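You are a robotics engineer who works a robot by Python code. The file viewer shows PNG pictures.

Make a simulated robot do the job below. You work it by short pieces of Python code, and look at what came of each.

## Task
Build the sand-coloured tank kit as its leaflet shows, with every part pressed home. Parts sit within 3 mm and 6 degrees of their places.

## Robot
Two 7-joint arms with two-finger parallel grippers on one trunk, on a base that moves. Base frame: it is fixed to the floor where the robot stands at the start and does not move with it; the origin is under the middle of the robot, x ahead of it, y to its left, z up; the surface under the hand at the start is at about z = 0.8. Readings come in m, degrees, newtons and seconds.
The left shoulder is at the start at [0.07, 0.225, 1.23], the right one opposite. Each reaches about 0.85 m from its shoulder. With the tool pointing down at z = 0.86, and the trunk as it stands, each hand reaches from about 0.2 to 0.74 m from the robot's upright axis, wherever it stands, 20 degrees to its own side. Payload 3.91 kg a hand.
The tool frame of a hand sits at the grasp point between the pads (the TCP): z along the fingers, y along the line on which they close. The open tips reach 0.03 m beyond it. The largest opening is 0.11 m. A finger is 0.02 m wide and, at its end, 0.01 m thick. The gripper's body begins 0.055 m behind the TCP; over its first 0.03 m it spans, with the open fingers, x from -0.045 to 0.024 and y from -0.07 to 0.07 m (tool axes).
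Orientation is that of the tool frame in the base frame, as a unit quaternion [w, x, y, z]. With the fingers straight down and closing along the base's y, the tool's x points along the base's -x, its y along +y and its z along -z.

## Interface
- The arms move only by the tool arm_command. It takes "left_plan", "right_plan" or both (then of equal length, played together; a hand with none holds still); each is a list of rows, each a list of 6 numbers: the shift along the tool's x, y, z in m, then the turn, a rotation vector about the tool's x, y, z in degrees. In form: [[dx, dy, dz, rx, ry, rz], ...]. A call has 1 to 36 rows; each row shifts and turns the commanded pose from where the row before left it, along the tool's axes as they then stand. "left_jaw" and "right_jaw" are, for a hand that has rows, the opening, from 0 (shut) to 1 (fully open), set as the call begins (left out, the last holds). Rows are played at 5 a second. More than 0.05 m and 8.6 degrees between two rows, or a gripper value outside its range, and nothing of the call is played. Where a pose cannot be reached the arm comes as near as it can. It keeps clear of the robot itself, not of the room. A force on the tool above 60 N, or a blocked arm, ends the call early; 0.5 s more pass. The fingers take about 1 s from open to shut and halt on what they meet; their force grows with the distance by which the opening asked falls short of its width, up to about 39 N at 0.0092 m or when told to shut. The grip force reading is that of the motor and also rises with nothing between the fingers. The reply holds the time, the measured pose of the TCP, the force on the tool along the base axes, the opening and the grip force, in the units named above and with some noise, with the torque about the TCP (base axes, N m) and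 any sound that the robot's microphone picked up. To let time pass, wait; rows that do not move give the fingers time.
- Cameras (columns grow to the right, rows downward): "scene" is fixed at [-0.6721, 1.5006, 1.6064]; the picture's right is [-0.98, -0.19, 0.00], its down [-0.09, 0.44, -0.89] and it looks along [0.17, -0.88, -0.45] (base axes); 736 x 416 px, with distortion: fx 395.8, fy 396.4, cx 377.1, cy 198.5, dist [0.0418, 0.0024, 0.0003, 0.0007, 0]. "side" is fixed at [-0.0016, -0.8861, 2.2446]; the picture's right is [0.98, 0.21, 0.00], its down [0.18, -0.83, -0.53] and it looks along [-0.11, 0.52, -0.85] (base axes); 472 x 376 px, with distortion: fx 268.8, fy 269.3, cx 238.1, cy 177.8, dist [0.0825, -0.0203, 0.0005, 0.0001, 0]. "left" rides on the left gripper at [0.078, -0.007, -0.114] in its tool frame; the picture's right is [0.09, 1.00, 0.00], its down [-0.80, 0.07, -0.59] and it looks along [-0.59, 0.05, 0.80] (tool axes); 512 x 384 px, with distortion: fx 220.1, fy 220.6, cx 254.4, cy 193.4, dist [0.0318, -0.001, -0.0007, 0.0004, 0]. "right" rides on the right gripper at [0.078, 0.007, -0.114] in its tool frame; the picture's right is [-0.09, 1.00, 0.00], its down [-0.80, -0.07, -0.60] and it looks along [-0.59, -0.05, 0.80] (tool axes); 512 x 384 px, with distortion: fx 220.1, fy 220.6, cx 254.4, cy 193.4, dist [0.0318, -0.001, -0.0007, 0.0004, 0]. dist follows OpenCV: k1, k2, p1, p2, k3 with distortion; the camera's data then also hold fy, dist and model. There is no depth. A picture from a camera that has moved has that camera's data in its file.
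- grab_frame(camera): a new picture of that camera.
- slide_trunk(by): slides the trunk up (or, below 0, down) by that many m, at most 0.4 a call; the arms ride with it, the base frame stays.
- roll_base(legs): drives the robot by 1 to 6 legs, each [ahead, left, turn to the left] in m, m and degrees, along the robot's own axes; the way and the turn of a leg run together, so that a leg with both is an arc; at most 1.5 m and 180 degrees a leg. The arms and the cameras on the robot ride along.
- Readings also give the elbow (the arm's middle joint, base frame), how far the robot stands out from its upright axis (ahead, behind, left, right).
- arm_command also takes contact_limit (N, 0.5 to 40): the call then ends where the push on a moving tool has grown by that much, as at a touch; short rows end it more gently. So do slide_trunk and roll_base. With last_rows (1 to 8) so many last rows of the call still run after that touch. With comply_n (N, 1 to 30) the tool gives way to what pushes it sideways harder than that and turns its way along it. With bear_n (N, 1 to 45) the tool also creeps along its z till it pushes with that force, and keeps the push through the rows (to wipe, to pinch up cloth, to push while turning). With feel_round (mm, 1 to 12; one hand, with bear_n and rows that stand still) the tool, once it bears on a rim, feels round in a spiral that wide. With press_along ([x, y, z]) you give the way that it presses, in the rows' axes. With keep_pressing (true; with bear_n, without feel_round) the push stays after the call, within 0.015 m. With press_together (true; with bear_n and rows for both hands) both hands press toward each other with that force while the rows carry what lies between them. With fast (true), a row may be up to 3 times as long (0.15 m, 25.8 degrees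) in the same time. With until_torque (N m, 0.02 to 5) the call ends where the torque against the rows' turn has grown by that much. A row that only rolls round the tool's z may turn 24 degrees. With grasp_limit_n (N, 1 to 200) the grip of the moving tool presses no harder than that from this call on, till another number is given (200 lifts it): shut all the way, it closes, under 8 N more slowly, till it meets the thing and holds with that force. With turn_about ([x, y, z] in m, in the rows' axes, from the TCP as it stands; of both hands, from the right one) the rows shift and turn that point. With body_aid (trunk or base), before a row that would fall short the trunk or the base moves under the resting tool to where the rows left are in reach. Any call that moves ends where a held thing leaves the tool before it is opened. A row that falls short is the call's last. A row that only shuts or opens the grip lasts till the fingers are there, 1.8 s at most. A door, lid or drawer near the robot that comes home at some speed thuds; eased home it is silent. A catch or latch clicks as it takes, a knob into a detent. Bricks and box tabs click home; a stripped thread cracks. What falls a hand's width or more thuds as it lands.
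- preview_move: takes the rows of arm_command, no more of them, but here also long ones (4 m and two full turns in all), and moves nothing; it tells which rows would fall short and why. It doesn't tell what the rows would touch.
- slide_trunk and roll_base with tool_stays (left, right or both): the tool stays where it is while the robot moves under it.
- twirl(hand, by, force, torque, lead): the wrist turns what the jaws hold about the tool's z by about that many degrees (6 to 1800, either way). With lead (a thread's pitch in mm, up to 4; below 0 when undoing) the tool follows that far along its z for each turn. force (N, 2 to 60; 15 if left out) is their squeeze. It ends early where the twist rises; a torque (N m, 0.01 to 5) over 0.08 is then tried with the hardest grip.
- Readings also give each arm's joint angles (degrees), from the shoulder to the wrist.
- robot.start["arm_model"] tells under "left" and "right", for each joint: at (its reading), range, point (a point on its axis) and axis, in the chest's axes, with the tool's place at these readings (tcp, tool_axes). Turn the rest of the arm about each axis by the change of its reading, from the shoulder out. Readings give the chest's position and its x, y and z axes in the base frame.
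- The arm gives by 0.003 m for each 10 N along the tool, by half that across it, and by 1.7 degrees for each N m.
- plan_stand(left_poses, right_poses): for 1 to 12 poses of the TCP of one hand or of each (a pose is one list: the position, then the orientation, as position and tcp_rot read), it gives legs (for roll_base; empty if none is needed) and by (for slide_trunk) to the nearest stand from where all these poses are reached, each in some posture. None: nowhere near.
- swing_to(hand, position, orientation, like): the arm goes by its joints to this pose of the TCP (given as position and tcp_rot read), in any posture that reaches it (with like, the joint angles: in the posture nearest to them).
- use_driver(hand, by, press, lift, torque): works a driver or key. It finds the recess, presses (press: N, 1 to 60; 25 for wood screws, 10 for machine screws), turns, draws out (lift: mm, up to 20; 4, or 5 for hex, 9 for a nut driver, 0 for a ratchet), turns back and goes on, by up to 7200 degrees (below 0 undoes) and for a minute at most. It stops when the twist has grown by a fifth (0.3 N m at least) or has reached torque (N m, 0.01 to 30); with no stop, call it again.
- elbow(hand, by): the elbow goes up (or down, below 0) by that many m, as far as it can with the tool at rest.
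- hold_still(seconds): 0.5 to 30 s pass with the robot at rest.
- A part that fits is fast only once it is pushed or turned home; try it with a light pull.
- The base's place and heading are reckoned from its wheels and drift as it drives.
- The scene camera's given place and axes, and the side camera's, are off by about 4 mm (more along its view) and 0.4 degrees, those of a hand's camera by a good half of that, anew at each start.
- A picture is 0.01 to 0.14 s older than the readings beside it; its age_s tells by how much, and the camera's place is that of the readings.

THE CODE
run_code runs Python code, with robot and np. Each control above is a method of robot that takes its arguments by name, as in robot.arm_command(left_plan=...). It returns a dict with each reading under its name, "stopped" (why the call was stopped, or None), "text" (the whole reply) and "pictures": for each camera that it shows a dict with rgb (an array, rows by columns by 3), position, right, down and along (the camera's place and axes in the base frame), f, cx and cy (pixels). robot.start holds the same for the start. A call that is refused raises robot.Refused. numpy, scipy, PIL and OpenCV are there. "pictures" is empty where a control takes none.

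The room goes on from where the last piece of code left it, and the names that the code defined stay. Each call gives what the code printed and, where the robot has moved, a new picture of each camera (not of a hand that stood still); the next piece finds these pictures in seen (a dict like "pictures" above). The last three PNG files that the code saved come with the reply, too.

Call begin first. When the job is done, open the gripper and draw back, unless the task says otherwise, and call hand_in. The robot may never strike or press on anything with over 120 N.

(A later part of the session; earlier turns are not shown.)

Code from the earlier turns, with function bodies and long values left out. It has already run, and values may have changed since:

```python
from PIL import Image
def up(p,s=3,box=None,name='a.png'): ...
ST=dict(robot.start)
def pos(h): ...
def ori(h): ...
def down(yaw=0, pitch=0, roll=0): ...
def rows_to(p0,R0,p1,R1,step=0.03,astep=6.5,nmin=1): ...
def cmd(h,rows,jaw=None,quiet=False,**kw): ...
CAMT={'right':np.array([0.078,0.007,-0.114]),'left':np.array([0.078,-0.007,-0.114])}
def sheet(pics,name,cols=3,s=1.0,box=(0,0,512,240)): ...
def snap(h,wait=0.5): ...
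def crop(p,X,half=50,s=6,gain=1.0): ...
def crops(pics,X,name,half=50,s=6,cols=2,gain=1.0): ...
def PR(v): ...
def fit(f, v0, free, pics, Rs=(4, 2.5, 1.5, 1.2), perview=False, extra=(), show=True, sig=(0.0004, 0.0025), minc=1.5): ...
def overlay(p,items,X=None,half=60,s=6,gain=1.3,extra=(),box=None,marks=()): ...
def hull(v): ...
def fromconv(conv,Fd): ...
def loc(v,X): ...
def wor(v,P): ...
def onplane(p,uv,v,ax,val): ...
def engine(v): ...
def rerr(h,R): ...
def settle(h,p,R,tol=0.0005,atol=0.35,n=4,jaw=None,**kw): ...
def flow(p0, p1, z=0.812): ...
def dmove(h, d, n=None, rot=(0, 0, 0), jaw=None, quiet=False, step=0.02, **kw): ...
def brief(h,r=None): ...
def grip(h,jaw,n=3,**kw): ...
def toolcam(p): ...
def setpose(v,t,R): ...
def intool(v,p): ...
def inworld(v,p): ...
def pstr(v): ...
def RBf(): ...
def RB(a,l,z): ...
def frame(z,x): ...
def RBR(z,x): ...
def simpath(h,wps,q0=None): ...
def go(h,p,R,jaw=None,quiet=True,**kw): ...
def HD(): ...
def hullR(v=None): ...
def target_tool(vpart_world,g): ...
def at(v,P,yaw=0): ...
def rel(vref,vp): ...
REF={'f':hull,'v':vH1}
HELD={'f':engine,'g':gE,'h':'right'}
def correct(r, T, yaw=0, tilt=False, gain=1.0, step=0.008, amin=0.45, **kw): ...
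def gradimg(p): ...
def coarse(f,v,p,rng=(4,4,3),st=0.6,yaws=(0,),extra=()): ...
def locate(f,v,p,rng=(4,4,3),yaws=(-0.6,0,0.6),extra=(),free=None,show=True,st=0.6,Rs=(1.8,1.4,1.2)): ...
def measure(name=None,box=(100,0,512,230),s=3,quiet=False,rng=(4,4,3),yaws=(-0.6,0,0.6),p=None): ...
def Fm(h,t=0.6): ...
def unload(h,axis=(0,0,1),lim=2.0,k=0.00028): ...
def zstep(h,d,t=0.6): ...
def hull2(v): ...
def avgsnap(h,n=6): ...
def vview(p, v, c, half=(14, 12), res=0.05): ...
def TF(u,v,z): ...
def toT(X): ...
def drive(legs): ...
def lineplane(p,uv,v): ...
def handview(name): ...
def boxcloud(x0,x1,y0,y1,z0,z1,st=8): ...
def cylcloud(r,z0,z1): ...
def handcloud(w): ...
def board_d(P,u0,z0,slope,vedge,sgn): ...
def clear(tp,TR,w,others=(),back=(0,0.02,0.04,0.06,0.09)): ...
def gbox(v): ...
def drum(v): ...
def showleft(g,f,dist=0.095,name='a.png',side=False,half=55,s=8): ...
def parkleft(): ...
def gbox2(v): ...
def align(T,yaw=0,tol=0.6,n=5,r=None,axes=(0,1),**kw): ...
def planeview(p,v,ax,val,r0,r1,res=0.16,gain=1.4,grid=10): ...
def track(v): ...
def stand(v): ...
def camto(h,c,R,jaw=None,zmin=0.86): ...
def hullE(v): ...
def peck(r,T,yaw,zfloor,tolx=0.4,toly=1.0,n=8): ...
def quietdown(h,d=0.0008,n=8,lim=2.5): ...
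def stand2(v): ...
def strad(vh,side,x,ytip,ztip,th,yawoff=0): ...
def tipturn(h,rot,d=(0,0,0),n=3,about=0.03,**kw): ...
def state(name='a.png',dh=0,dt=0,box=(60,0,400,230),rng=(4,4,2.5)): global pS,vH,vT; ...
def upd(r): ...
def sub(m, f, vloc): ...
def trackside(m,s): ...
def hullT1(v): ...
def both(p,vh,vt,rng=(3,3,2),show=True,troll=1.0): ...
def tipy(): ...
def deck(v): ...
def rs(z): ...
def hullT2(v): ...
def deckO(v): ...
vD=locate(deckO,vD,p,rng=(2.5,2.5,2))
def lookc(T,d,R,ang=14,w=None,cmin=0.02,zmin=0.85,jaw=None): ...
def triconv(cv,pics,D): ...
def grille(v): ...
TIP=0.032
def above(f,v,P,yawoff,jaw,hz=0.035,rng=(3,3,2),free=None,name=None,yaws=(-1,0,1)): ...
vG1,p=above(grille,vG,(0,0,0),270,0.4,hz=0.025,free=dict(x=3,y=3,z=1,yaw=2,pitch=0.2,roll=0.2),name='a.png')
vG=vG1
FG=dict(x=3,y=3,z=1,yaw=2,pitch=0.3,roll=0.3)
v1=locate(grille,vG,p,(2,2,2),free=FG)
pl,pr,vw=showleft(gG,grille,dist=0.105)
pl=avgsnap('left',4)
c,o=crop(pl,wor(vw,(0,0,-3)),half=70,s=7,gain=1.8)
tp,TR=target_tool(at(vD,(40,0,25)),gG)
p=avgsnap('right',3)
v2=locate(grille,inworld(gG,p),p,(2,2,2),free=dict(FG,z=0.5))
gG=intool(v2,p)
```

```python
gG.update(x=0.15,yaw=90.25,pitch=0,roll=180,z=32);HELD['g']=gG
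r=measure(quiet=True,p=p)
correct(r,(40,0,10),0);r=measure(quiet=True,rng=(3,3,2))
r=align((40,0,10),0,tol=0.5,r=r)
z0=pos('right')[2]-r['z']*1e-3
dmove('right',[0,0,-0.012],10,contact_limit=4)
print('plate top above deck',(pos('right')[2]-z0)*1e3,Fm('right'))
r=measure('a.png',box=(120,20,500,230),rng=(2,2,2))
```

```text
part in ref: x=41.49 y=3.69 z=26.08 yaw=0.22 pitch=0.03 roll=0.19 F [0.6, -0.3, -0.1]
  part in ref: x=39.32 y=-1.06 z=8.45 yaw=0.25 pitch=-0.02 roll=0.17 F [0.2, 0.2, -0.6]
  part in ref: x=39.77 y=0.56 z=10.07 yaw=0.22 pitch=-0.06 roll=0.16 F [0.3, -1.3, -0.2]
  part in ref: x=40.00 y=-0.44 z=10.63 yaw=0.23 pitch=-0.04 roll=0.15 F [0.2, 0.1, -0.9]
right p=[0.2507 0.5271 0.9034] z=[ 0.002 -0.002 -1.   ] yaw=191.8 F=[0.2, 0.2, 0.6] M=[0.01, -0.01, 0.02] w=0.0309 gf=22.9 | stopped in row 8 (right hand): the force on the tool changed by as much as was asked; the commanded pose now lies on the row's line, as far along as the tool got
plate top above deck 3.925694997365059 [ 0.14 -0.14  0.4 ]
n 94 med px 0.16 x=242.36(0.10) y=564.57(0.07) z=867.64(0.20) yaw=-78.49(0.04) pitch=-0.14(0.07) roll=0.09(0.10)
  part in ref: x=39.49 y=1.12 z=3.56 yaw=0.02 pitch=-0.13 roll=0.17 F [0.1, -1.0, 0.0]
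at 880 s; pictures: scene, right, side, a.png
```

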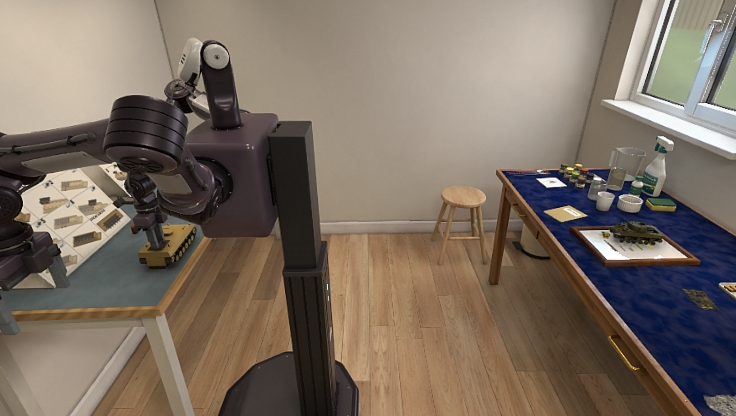

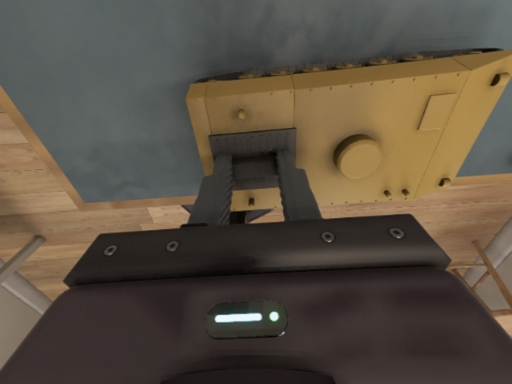

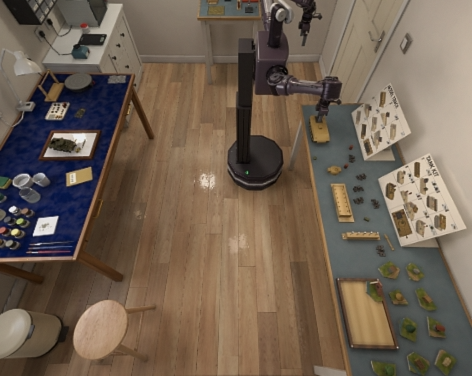

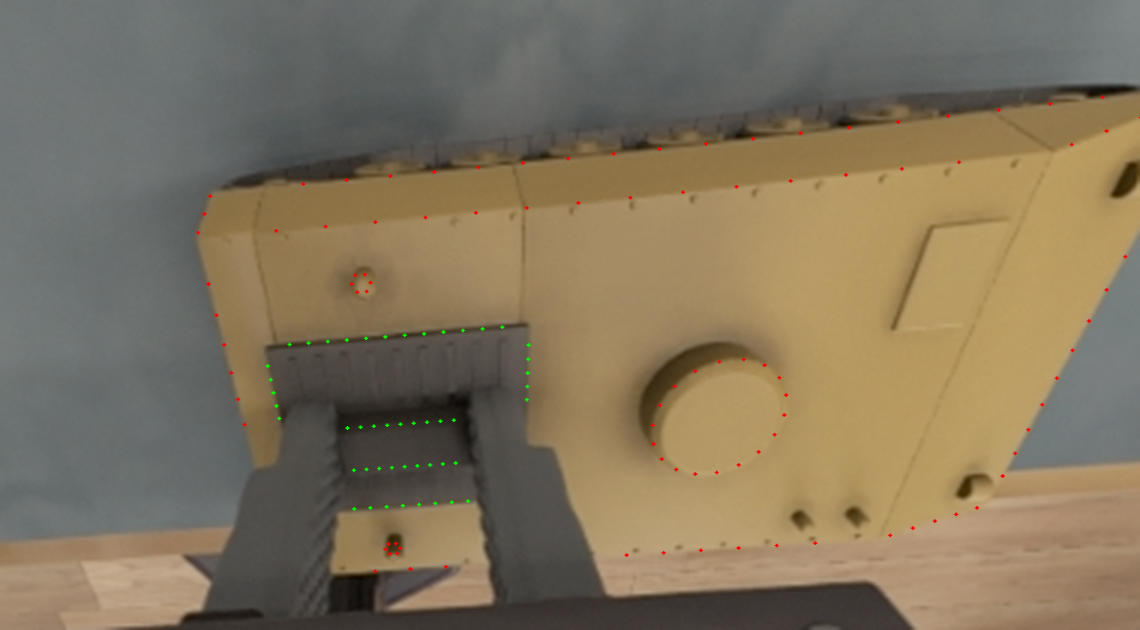

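```python
correct(r,(39.9,0.3,3.4),0)
cmd('right',[[0,0,0,0,0,0]]*6,bear_n=14)
print('plate top above deck',(pos('right')[2]-z0)*1e3,Fm('right'))
r=measure('a.png',box=(120,20,500,230),rng=(2,2,2))
```

```text
right p=[0.2519 0.5246 0.9029] z=[ 0.008 -0.003 -1.   ] yaw=191.7 F=[1.3, -1.3, 12.4] M=[-0.09, -0.05, -0.04] w=0.0309 gf=23.0
plate top above deck 3.425694997365114 [ 0.94 -0.91 11.6 ]
n 93 med px 0.16 x=243.07(0.10) y=563.95(0.07) z=867.27(0.20) yaw=-78.31(0.04) pitch=-0.19(0.06) roll=0.11(0.10)
  part in ref: x=40.08 y=1.06 z=3.50 yaw=-0.17 pitch=-0.08 roll=0.30 F [0.9, -0.4, 11.5]
at 884 s; pictures: scene, side, a.png
```

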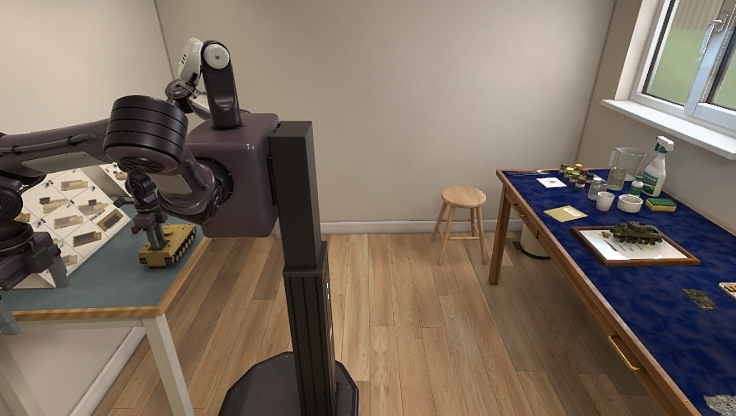

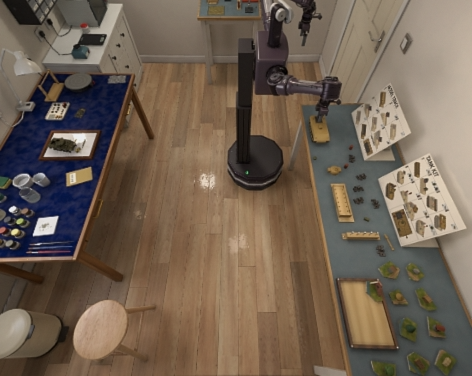

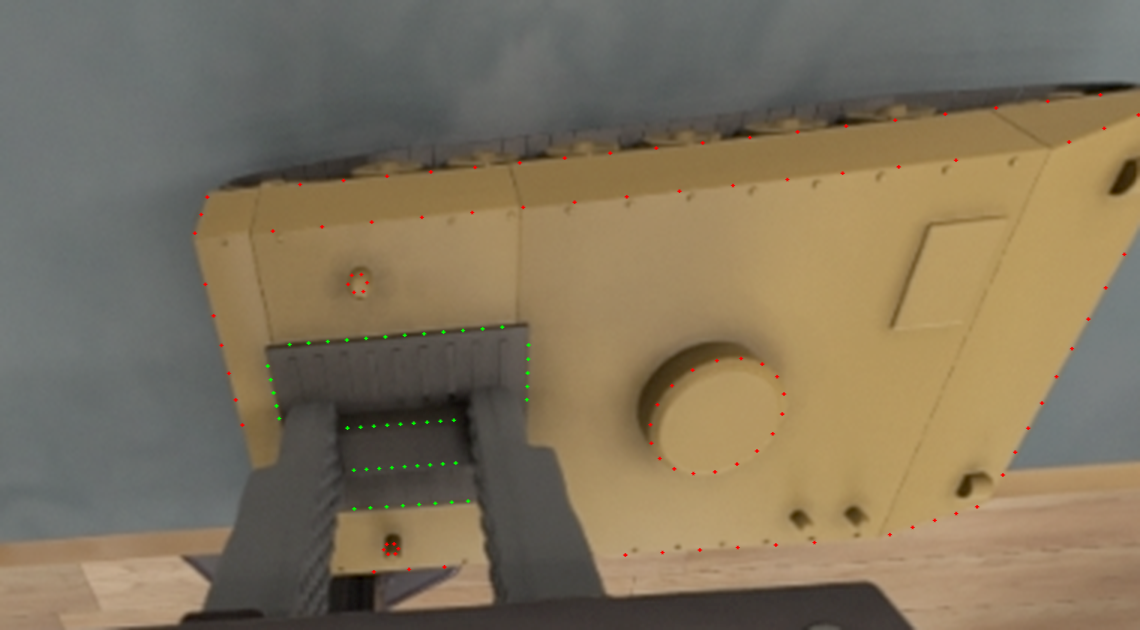

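```python
unload('right',lim=2.0)
r=measure(quiet=True,rng=(2,2,2))
Ry_=PR(REF['v'])[1]
for i in range(3):
    dmove('right',Ry_@np.array([0,-0.0007,0]),2,quiet=True)
    print(pos('right'),Fm('right')@Ry_);r=measure(quiet=True,rng=(2,2,2));print('    deck',pstr(REF['v']))
```

```text
unloaded [2.7  0.7  1.21] [0.2517 0.5245 0.9031]
  part in ref: x=40.13 y=1.02 z=3.59 yaw=-0.22 pitch=-0.05 roll=0.26 F [2.9, -0.1, 0.6]
[0.2507 0.5245 0.903 ] [-0.1545  3.5732  1.4646]
  part in ref: x=40.14 y=0.88 z=3.60 yaw=-0.26 pitch=-0.07 roll=0.17 F [3.5, 0.0, 1.8]
    deck x=241.98 y=563.91 z=867.41 yaw=-78.28 pitch=-0.13 roll=0.52
[0.2505 0.5244 0.9032] [-0.1626  3.2821  2.1559]
  part in ref: x=40.18 y=0.88 z=3.65 yaw=-0.26 pitch=-0.06 roll=0.03 F [3.6, 0.3, 1.7]
    deck x=241.85 y=563.96 z=867.45 yaw=-78.28 pitch=-0.14 roll=0.62
[0.2502 0.5243 0.9033] [-0.3894  3.5717  1.6352]
  part in ref: x=40.19 y=0.92 z=3.72 yaw=-0.29 pitch=-0.07 roll=-0.20 F [3.7, 1.7, 1.7]
    deck x=239.75 y=564.87 z=868.69 yaw=-78.34 pitch=-0.12 roll=0.82
at 893 s; pictures: scene, side
```

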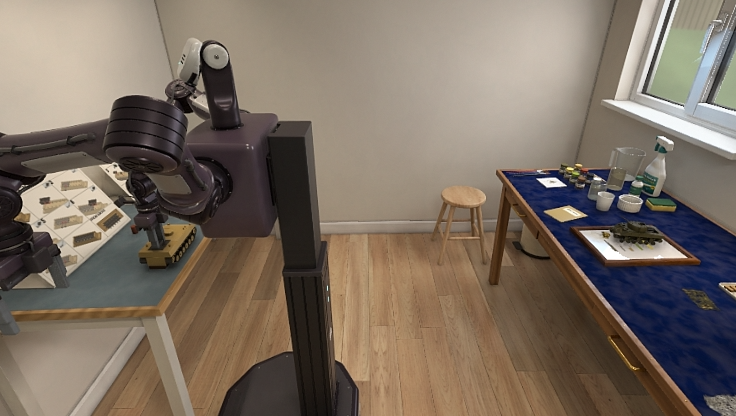

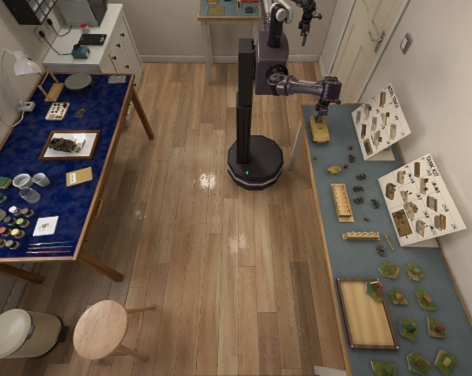

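```python
dmove('right',Ry_@np.array([0,0.0028,0]),4,quiet=True)
print(Fm('right')@Ry_);r=measure(quiet=True,rng=(2,2,2));print('    deck',pstr(REF['v']))
grip('right',0.36,3)
dmove('right',[0,0,0.04],5,quiet=True)
p=snap('right');vD=locate(deckO,dict(REF['v'],pitch=0,roll=0,z=867.6),p,rng=(2.5,2.5,2));print(pstr(vD))
GV=[p]
T=wor(vD,(40,10,0))
go('right',pos('right')+[0,0,0.03],ori('right'))
for R,d in [(down(191,25),0.17),(down(191,50),0.17)]:
    q=lookc(T,d,R,zmin=0.885)
    if q is not None: GV.append(q)
cv=crops(GV,T,'a.png',half=70,s=5,gain=1.3,cols=2)
```

```text
[-0.4525  0.5746  0.1287]
  part in ref: x=40.14 y=1.04 z=3.78 yaw=-0.14 pitch=0.01 roll=0.14 F [1.0, 0.6, 0.7]
    deck x=241.54 y=565.29 z=867.22 yaw=-78.42 pitch=-0.14 roll=0.11
right p=[0.251  0.525  0.9018] z=[ 0.004 -0.004 -1.   ] yaw=191.7 F=[0.4, -0.2, -1.0] M=[0.0, 0.03, 0.01] w=0.0398 gf=0.1
n 105 med px 0.12 x=242.44(0.10) y=565.07(0.08) z=866.55(0.27) yaw=-78.42(0.04) pitch=-0.10(0.09) roll=0.02(0.11)
x=242.44 y=565.07 z=866.55 yaw=-78.42 pitch=-0.10 roll=0.02
right hand would fall short: row 4 (row 4: joint 3, 5 at its end (1 is at the shoulder); short by 0.004 m and 4.0 degrees; the last pose is in reach with the trunk moved by 0.2 m; with body_aid the robot looks for a place from which the rows are in reach)
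at 901 s; pictures: scene, right, side, a.png
```

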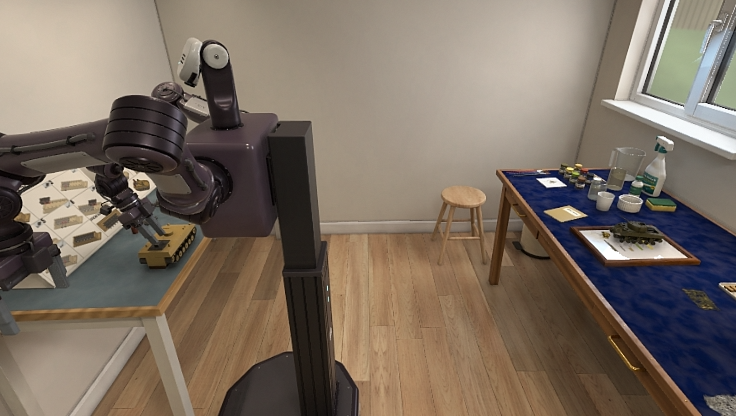

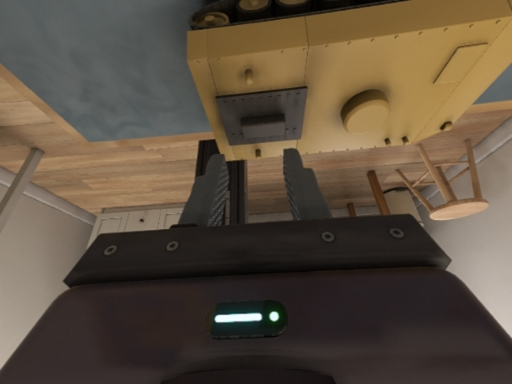

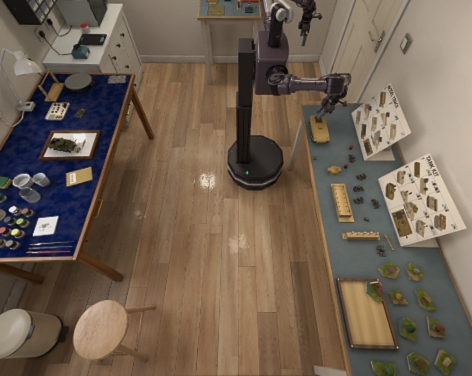

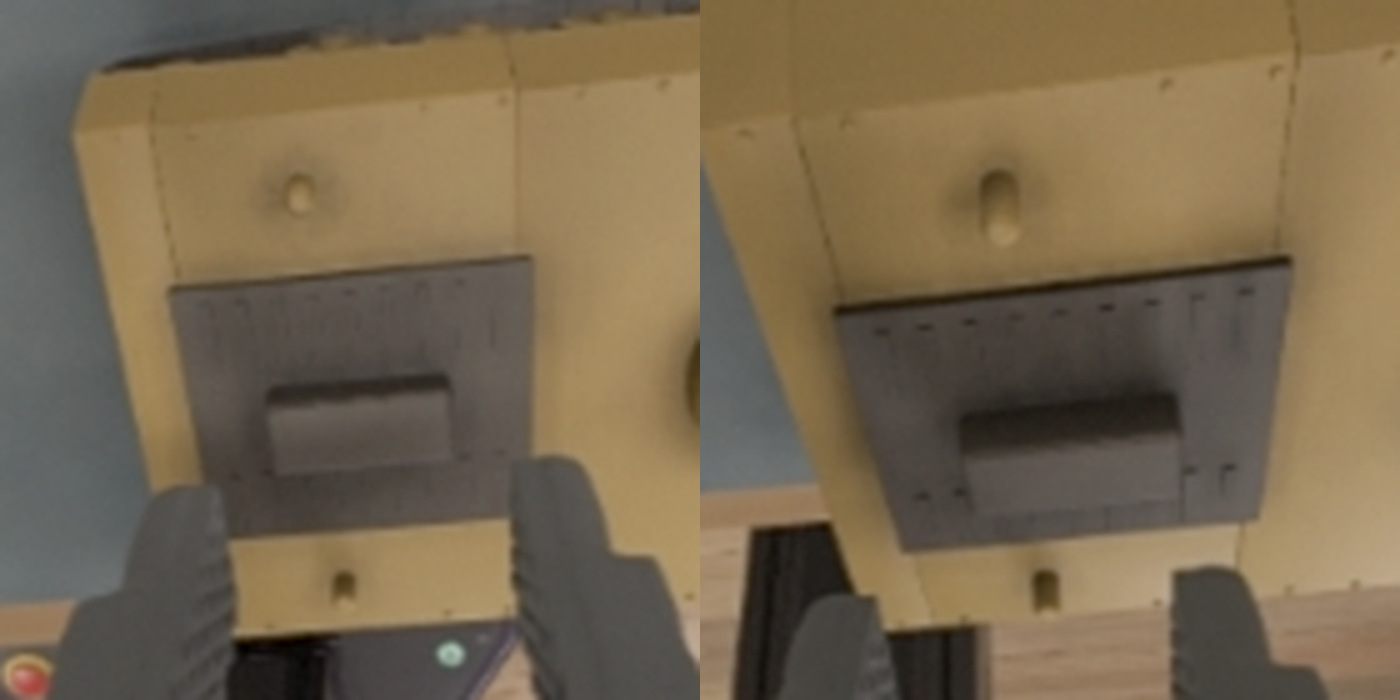

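```python
go('right',wor(vD,(40,0,100)),down(191))
go('right',wor(vD,(20,0,110)),down(281))
for R,d,T in [(down(281,25),0.175,wor(vD,(35,0,0))),(down(281,60),0.17,wor(vD,(15,0,0)))]:
    q=lookc(T,d,R,zmin=0.88)
    if q is not None: GV.append(q)
print(len(GV))
up(GV[-1],3,(100,0,420,220),'a.png')
```

```text
right hand would fall short: row 4, 5 (row 4: the arm would meet the robot's body; short by 0.01 m and 7.0 degrees; no clear posture reaches the last pose from here; it does with the base 0.141 m ahead and 0.141 to the left; it does with the tool turned by [19.0, 14.0, -18.0] degrees about the base axes; with body_aid the robot looks for a place from which the rows are in reach)
3
at 907 s; pictures: scene, right, side, a.png
```

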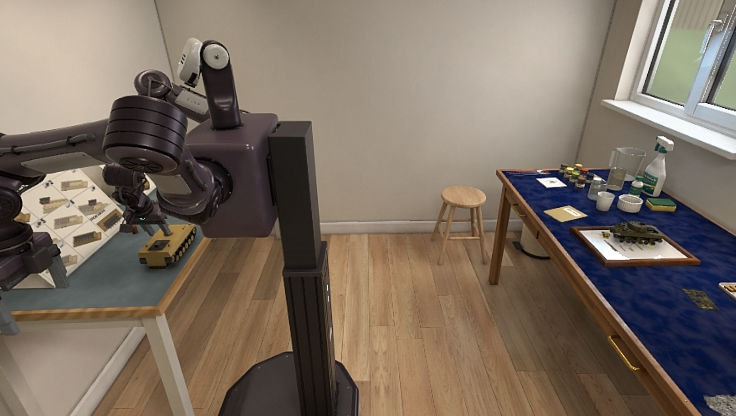

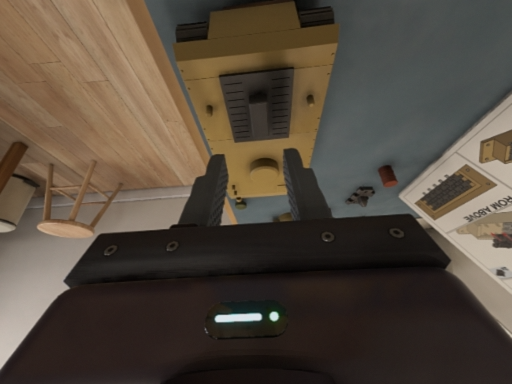

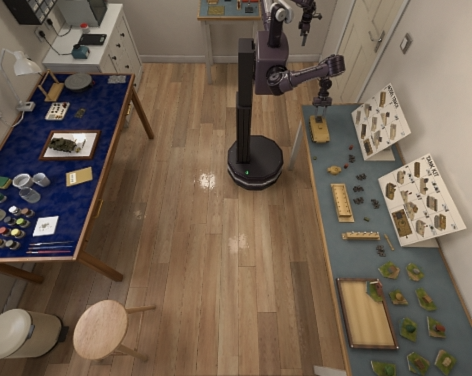

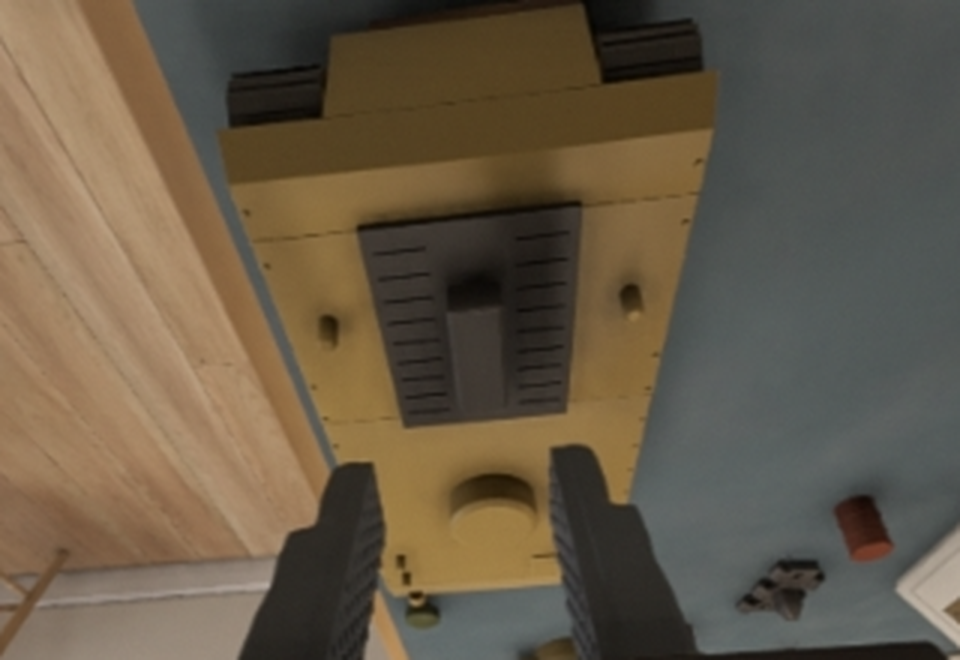

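```python
def deckG(v):
    m=deckO(v);gx,gy,gz=v['gx'],v['gy'],v['gz'];a=v['GL']/2;b=v['GW']/2
    m.rect(gx-a,gx+a,gy-b,gy+b,gz,14)
    m.rect(gx-v['hl'],gx+v['hl'],gy-v['hw'],gy+v['hw'],gz+v['hh'],[8,3,8,3])
    m.block(gx-a+.3,gx+a-.3,gy-b+.3,gy+b-.3,-1,gz-0.3);m.block(gx-v['hl']+.3,gx+v['hl']-.3,gy-v['hw']+.3,gy+v['hw']-.3,0,gz+v['hh']-0.3)
    return m
v=dict(vD,gx=40,gy=0,gz=2.2,GL=60,GW=46,hl=15.5,hw=5.6,hh=8.6)
v,cs=fit(deckG,v,dict(x=1.5,y=1.5,z=1.5,yaw=0.5,pitch=0.2,roll=0.2,gx=1,gy=1,gz=1.5,GL=0.7,GW=0.7,hl=1,hw=1,hh=1.5),GV,Rs=(2.5,1.8,1.2,1.0),perview=True,sig=(8e-4,3e-3))
sheet([overlay(p,[(deckG,v)],X=wor(v,(40,0,0)),half=62,s=5,gain=1.4) for p in cs],'a.png',cols=2)
vDG=v
```

```text
n 437 med px 0.14 x=241.95(0.46) y=564.22(0.46) z=866.80(0.46) yaw=-78.35(0.10) pitch=-0.15(0.10) roll=0.01(0.11) gx=40.24(0.06) gy=-0.51(0.08) gz=0.71(0.12) GL=60.90(0.10) GW=47.95(0.09) hl=15.17(0.11) hw=6.45(0.06) hh=10.36(0.12)
at 907 s; pictures: a.png
```

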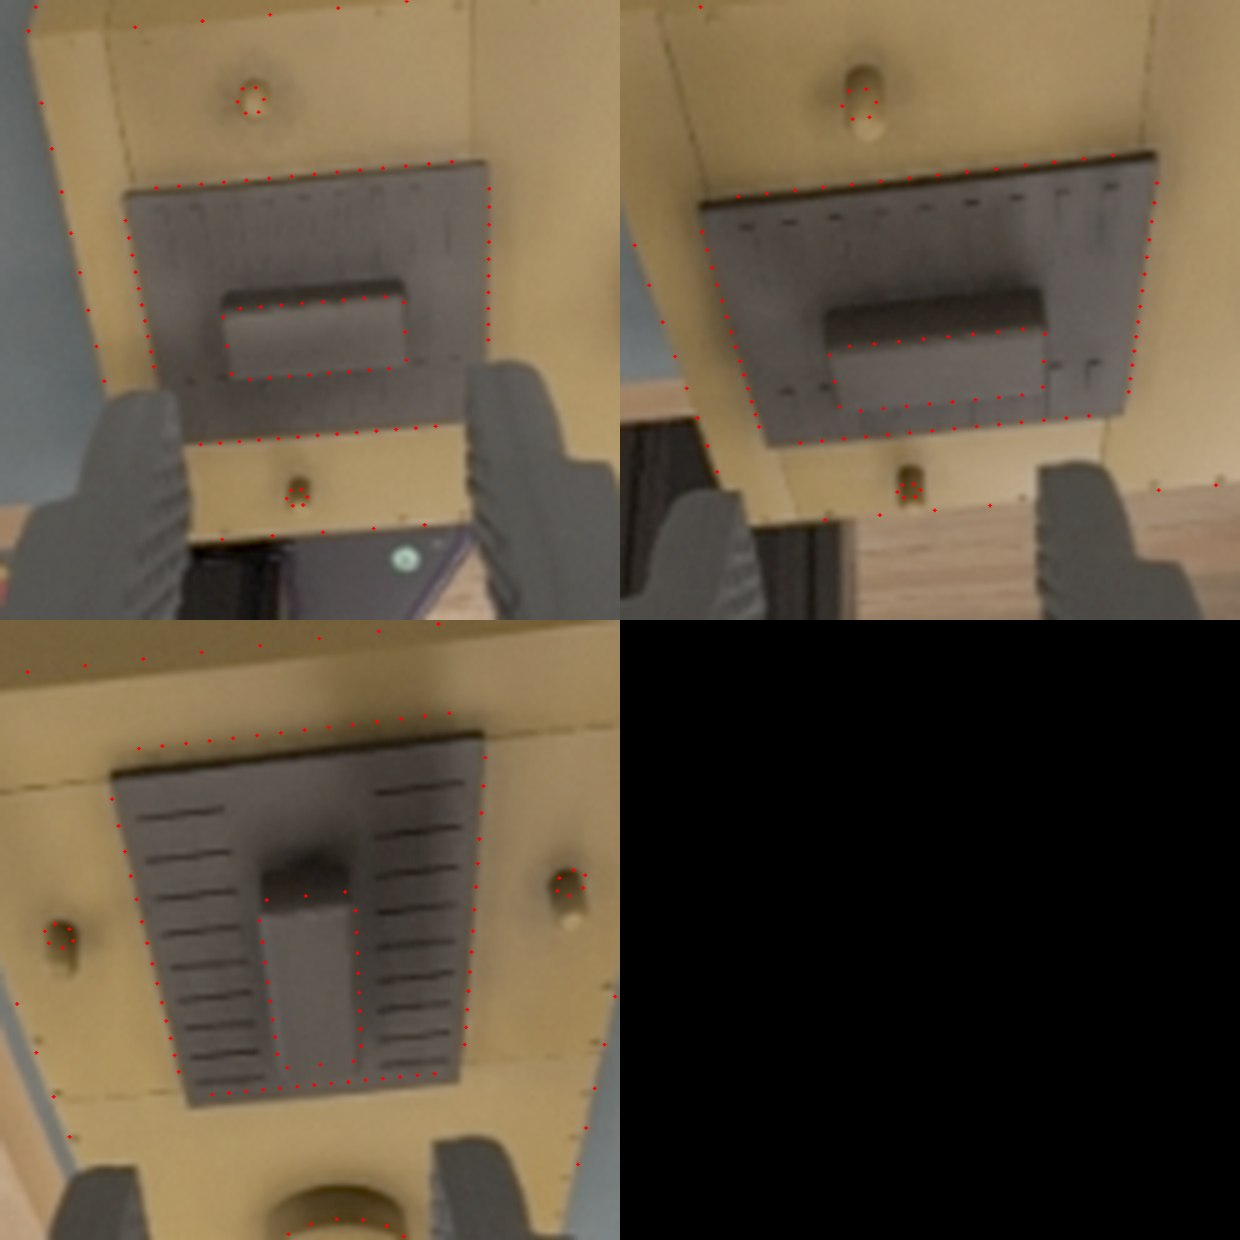

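```python
go('right',wor(vD,(50,0,120)),down(191))
T=wor(vD,(55,15,0))
for R,d in [(down(135,55),0.16),(down(120,55),0.17),(down(150,45),0.16)]:
    dirc=R@np.array([-np.sin(np.radians(22)),0,np.cos(np.radians(22))]);tp=T-dirc*d-R@CAMT['right']
    Fi,B=handcloud(0.04);P=np.vstack([Fi,B])@R.T+tp;Pl=np.array([loc(vD,x) for x in P])
    over=(Pl[:,0]>-15)&(Pl[:,0]<225)&(np.abs(Pl[:,1])<65)
    print(tp,'min z',P[:,2].min(),'over tank',Pl[over,2].min(),'clear',clear(tp,R,0.04,back=(0,)),robot.preview_move(right_plan=rows_to(pos('right'),ori('right'),tp,R,0.04,8))['text'][:200])
```

```text
[0.2857 0.5066 0.9012] min z 0.8729113993915276 over tank 9.08390558251286 clear 0.05291139939152767 every row is in reach
[0.288  0.4939 0.9034] min z 0.8751609099349662 over tank 8.182535525502212 clear 0.05516090993496625 every row is in reach
[0.2817 0.5145 0.9037] min z 0.8754328451404445 over tank 8.753821319636938 clear 0.08159579604434686 every row is in reach
at 910 s; pictures: scene, right, side
```

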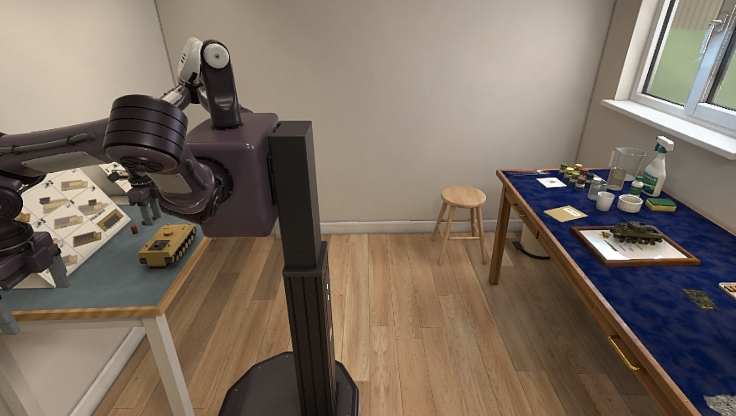

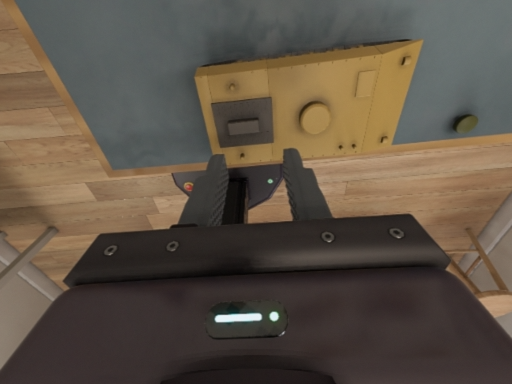

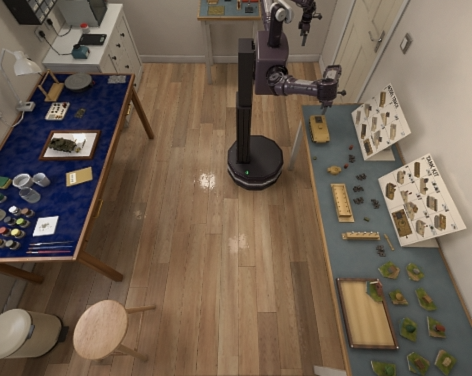

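```python
def sidepose(T,d,yaw,elev,ang=10,w=None):
    R=down(yaw,90-elev-ang)
    dirc=R@np.array([-np.sin(np.radians(ang)),0,np.cos(np.radians(ang))]);tp=np.array(T)-dirc*d-R@CAMT['right']
    Fi,B=handcloud(w or ST['right_grip_width']);P=np.vstack([Fi,B])@R.T+tp;t,Rd=PR(vD);Pl=(P-t)@Rd*1e3
    over=(Pl[:,0]>-15)&(Pl[:,0]<260)&(np.abs(Pl[:,1])<65)
    ot=Pl[over,2].min() if over.any() else 999
    pv=robot.preview_move(right_plan=rows_to(pos('right'),ori('right'),tp,R,0.04,8))['text']
    print(tp,'min z %.3f over tank %.0f clear %.3f'%(P[:,2].min(),ot,clear(tp,R,0.04,back=(0,))),pv[:160])
    return tp,R,ot,'fall short' not in pv
tp,R,ot,ok=sidepose(T,0.16,135,12,ang=10)
if ok and ot>25:
    go('right',tp+[0,0,0.05],R);go('right',tp,R)
    q=avgsnap('right',5);GV.append(q)
    Image.fromarray(crop(q,wor(vD,(45,5,0)),half=70,s=9,gain=1.4)[0][300:1000]).save('a.png')
```

```text
[0.2884 0.5039 0.9295] min z 0.869 over tank 42 clear 0.049 every row is in reach
at 915 s; pictures: scene, right, side, a.png
```

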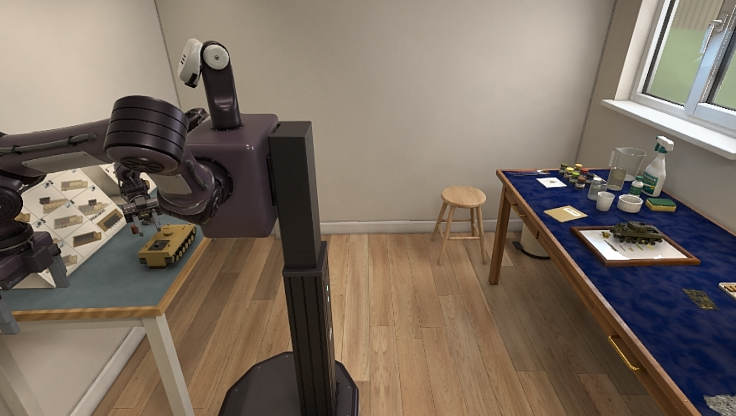

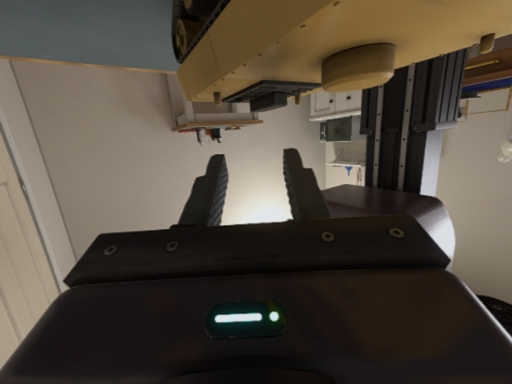

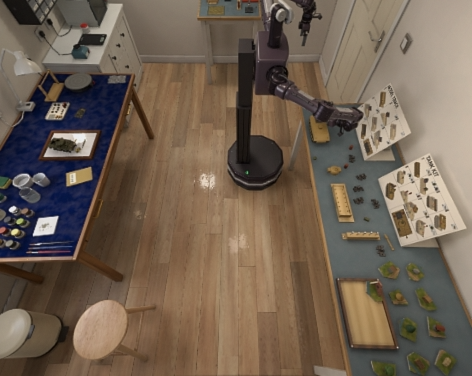

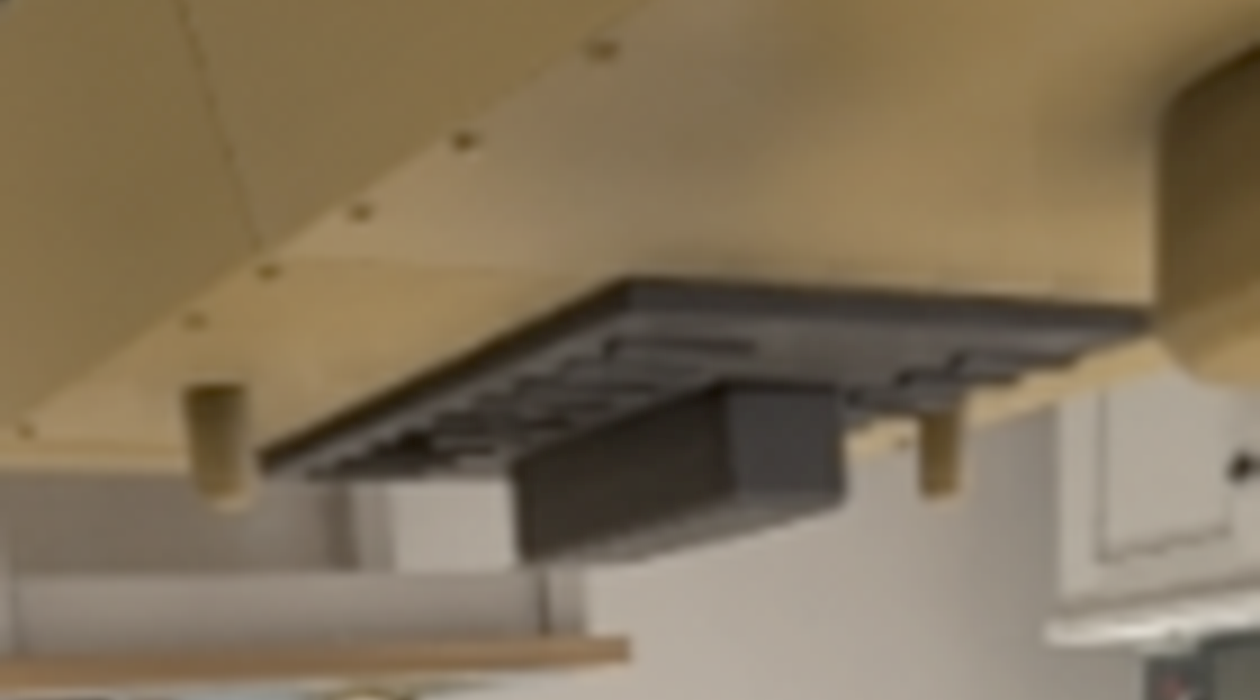

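```python
def deckS(v):
    m=deckO(dict(v,ph=v['ph']));gx,gy,gz=v['gx'],v['gy'],v['gz'];a=v['GL']/2;b=v['GW']/2
    m.rect(gx-a,gx+a,gy-b,gy+b,gz,14);m.rect(gx-a,gx+a,gy-b,gy+b,gz-v['gt'],14)
    m.rect(gx-v['hl'],gx+v['hl'],gy-v['hw'],gy+v['hw'],gz+v['hh'],[8,3,8,3])
    m.block(gx-a+.1,gx+a-.1,gy-b+.1,gy+b-.1,gz-v['gt']+0.05,gz-0.05);m.block(gx-v['hl']+.3,gx+v['hl']-.3,gy-v['hw']+.3,gy+v['hw']-.3,0,gz+v['hh']-0.3)
    for s in(-1,1): m.cyl((v['px'],s*v['py'],0),(v['px'],s*v['py'],v['ph']-1),2.1,4)
    m.cyl((v['bx'],0,0),(v['bx'],0,8),15,5);m.block(v['bx']-10.5,v['bx']+10.5,-10.5,10.5,0,9)
    return m
v=dict(vD,gx=40,gy=0,gz=2.0,gt=2.0,GL=60,GW=46,hl=15.7,hw=5.8,hh=9,px=34,py=36,ph=7.5,pr=1.4)
rows=[]
for p in GV:
    v1=locate(deckS,v,p,rng=(4,4,3),free=dict(x=3,y=3,z=2,yaw=1,pitch=0.5,roll=0.5),show=False)
    v2,_=fit(deckS,v1,dict(x=3,y=3,z=2,yaw=1,pitch=0.5,roll=0.5,gx=0.5,gy=0.5,gz=1.5),[p],Rs=(1.2,1.0))
    rows.append(overlay(p,[(deckS,v1)],X=wor(v1,(42,0,0)),half=62,s=5,gain=1.4))
sheet(rows,'a.png',cols=2)
go('right',pos('right')+[0,0,0.06],ori('right'))
go('right',wor(vD,(40,0,90)),down(191),jaw=0.0)
go('right',wor(vD,(40,0,11+32+6)),down(191))
dmove('right',[0,0,-0.010],7,contact_limit=3);za=pos('right')[2]
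cmd('right',[[0,0,0,0,0,0]]*6,bear_n=27);print('sank',(za-pos('right')[2])*1e3)
dmove('right',[0,0,0.05],8,quiet=True)
```

```text
n 226 med px 0.19 x=242.57(0.10) y=564.99(0.07) z=867.08(0.28) yaw=-78.46(0.04) pitch=0.06(0.09) roll=0.04(0.12) gx=40.42(0.09) gy=0.13(0.14) gz=3.62(0.34)
n 234 med px 0.21 x=241.34(0.12) y=563.34(0.05) z=867.54(0.16) yaw=-78.45(0.05) pitch=0.16(0.06) roll=-0.05(0.08) gx=40.13(0.07) gy=1.15(0.17) gz=3.69(0.22)
n 184 med px 0.16 x=241.93(0.10) y=562.87(0.10) z=867.84(0.17) yaw=-78.35(0.08) pitch=-0.02(0.06) roll=-0.02(0.16) gx=40.52(0.18) gy=-0.83(0.09) gz=1.88(0.25)
n 188 med px 0.20 x=240.37(0.11) y=566.42(0.10) z=868.50(0.08) yaw=-78.61(0.09) pitch=0.28(0.07) roll=-0.24(0.08) gx=40.93(0.38) gy=0.27(0.27) gz=2.75(0.11)
right p=[0.2498 0.526  0.9117] z=[-0.004 -0.    -1.   ] yaw=191.1 F=[0.0, -0.5, -0.4] M=[-0.01, 0.0, -0.01] w=0.0000 gf=6.9 | stopped in row 6 (right hand): the force on the tool changed by as much as was asked; the commanded pose now lies on the row's line, as far along as the tool got
right p=[0.2495 0.526  0.9113] z=[ 0.  0. -1.] yaw=191.1 F=[-3.0, -3.0, 26.6] M=[-0.14, 0.09, -0.03] w=0.0000 gf=6.6
sank 0.39999999999995595
at 926 s; pictures: scene, right, side, a.png
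```

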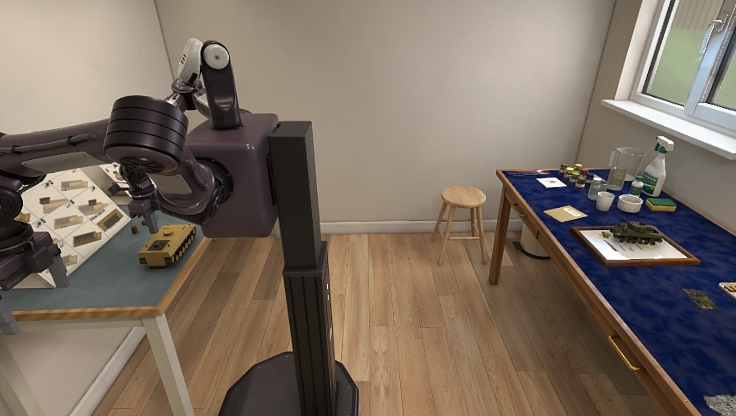

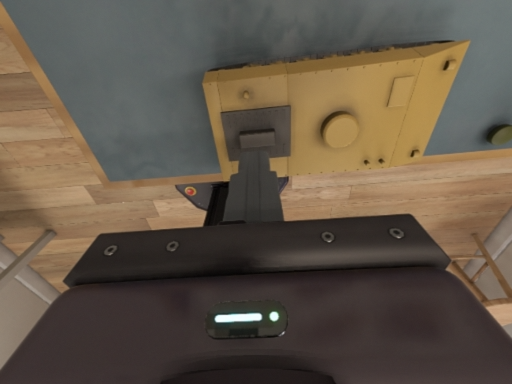

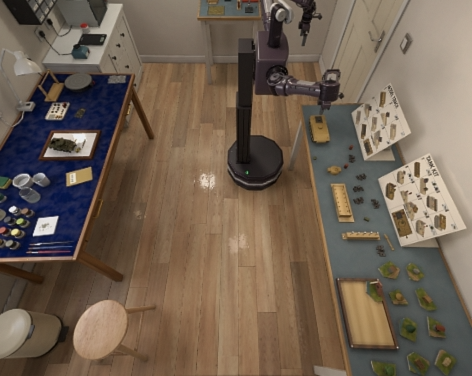

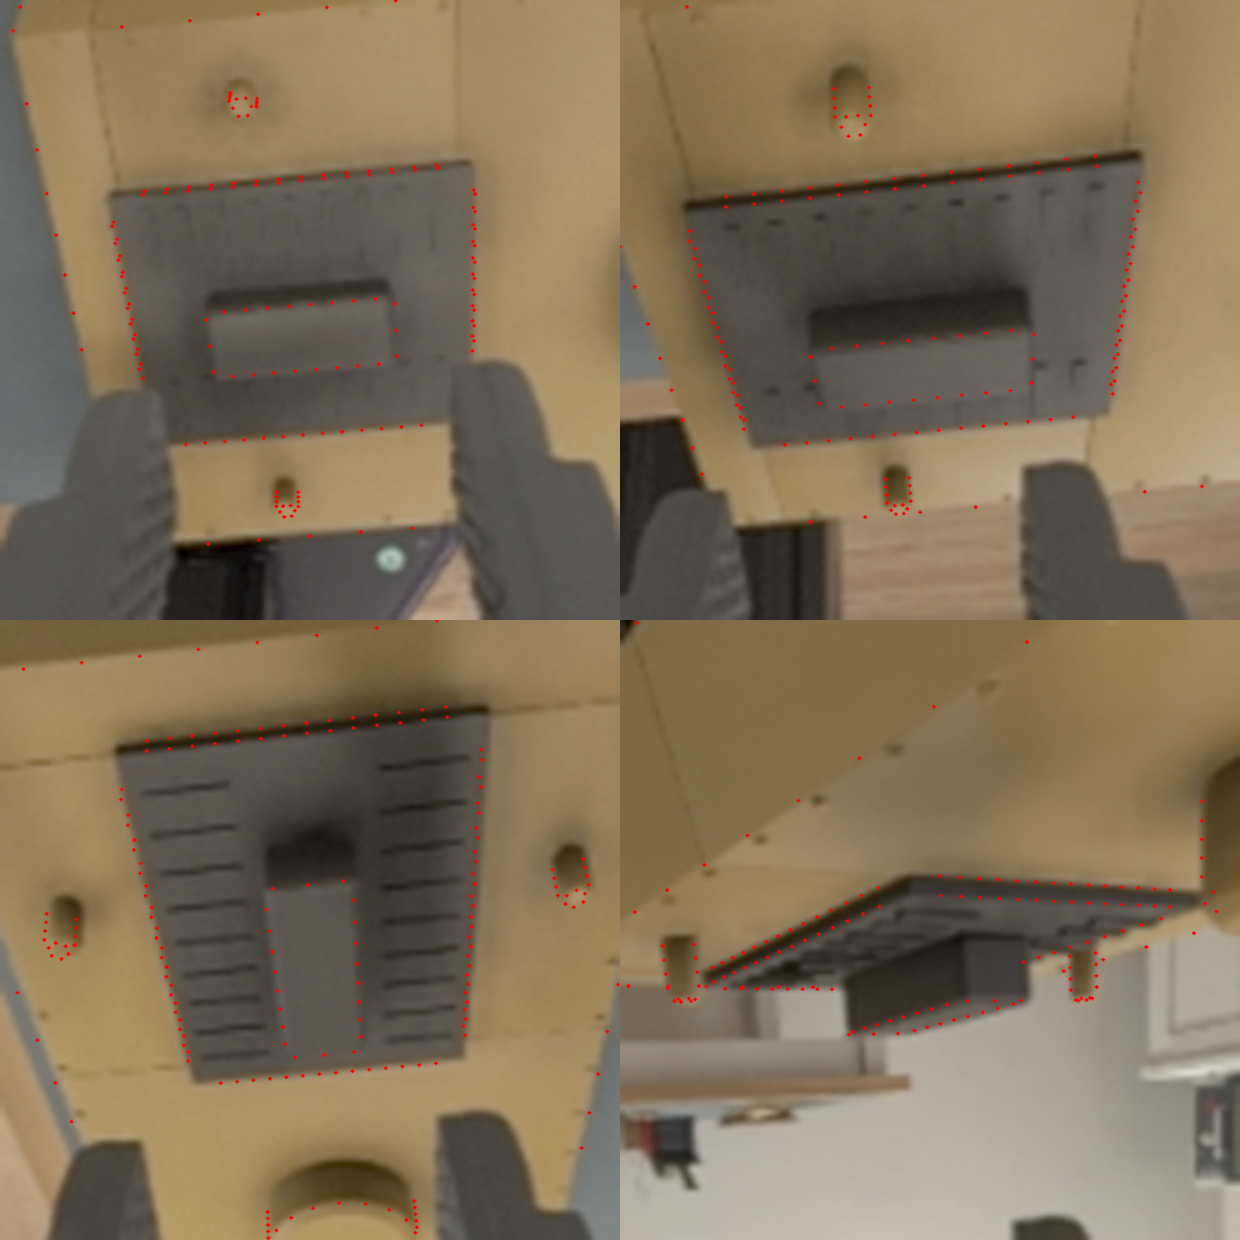

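```python
vD.update(px=34,py=36,ph=7.5,pr=1.4,gx=40,gy=0,gz=2.6,gt=2.4,GL=60,GW=46,hl=15.7,hw=5.8,hh=9,z=867.5,pitch=0,roll=0)
go('right',RB(0.42,-0.2,1.02),down(191),jaw=0.4)
drive([[0,-0.65,0]])
Tc=np.array([0.57,-0.135,0.808]);TB=[]
p=lookc(Tc,0.26,down(191,-15),zmin=0.885);TB.append(p)
up(p,2.6,(0,0,512,240),'a.png')
```

```text
[-0.0555, -0.031, 9.9] [-0.0609 -0.0183  0.    ] None
at 933 s; pictures: scene, right, left, side, a.png
```

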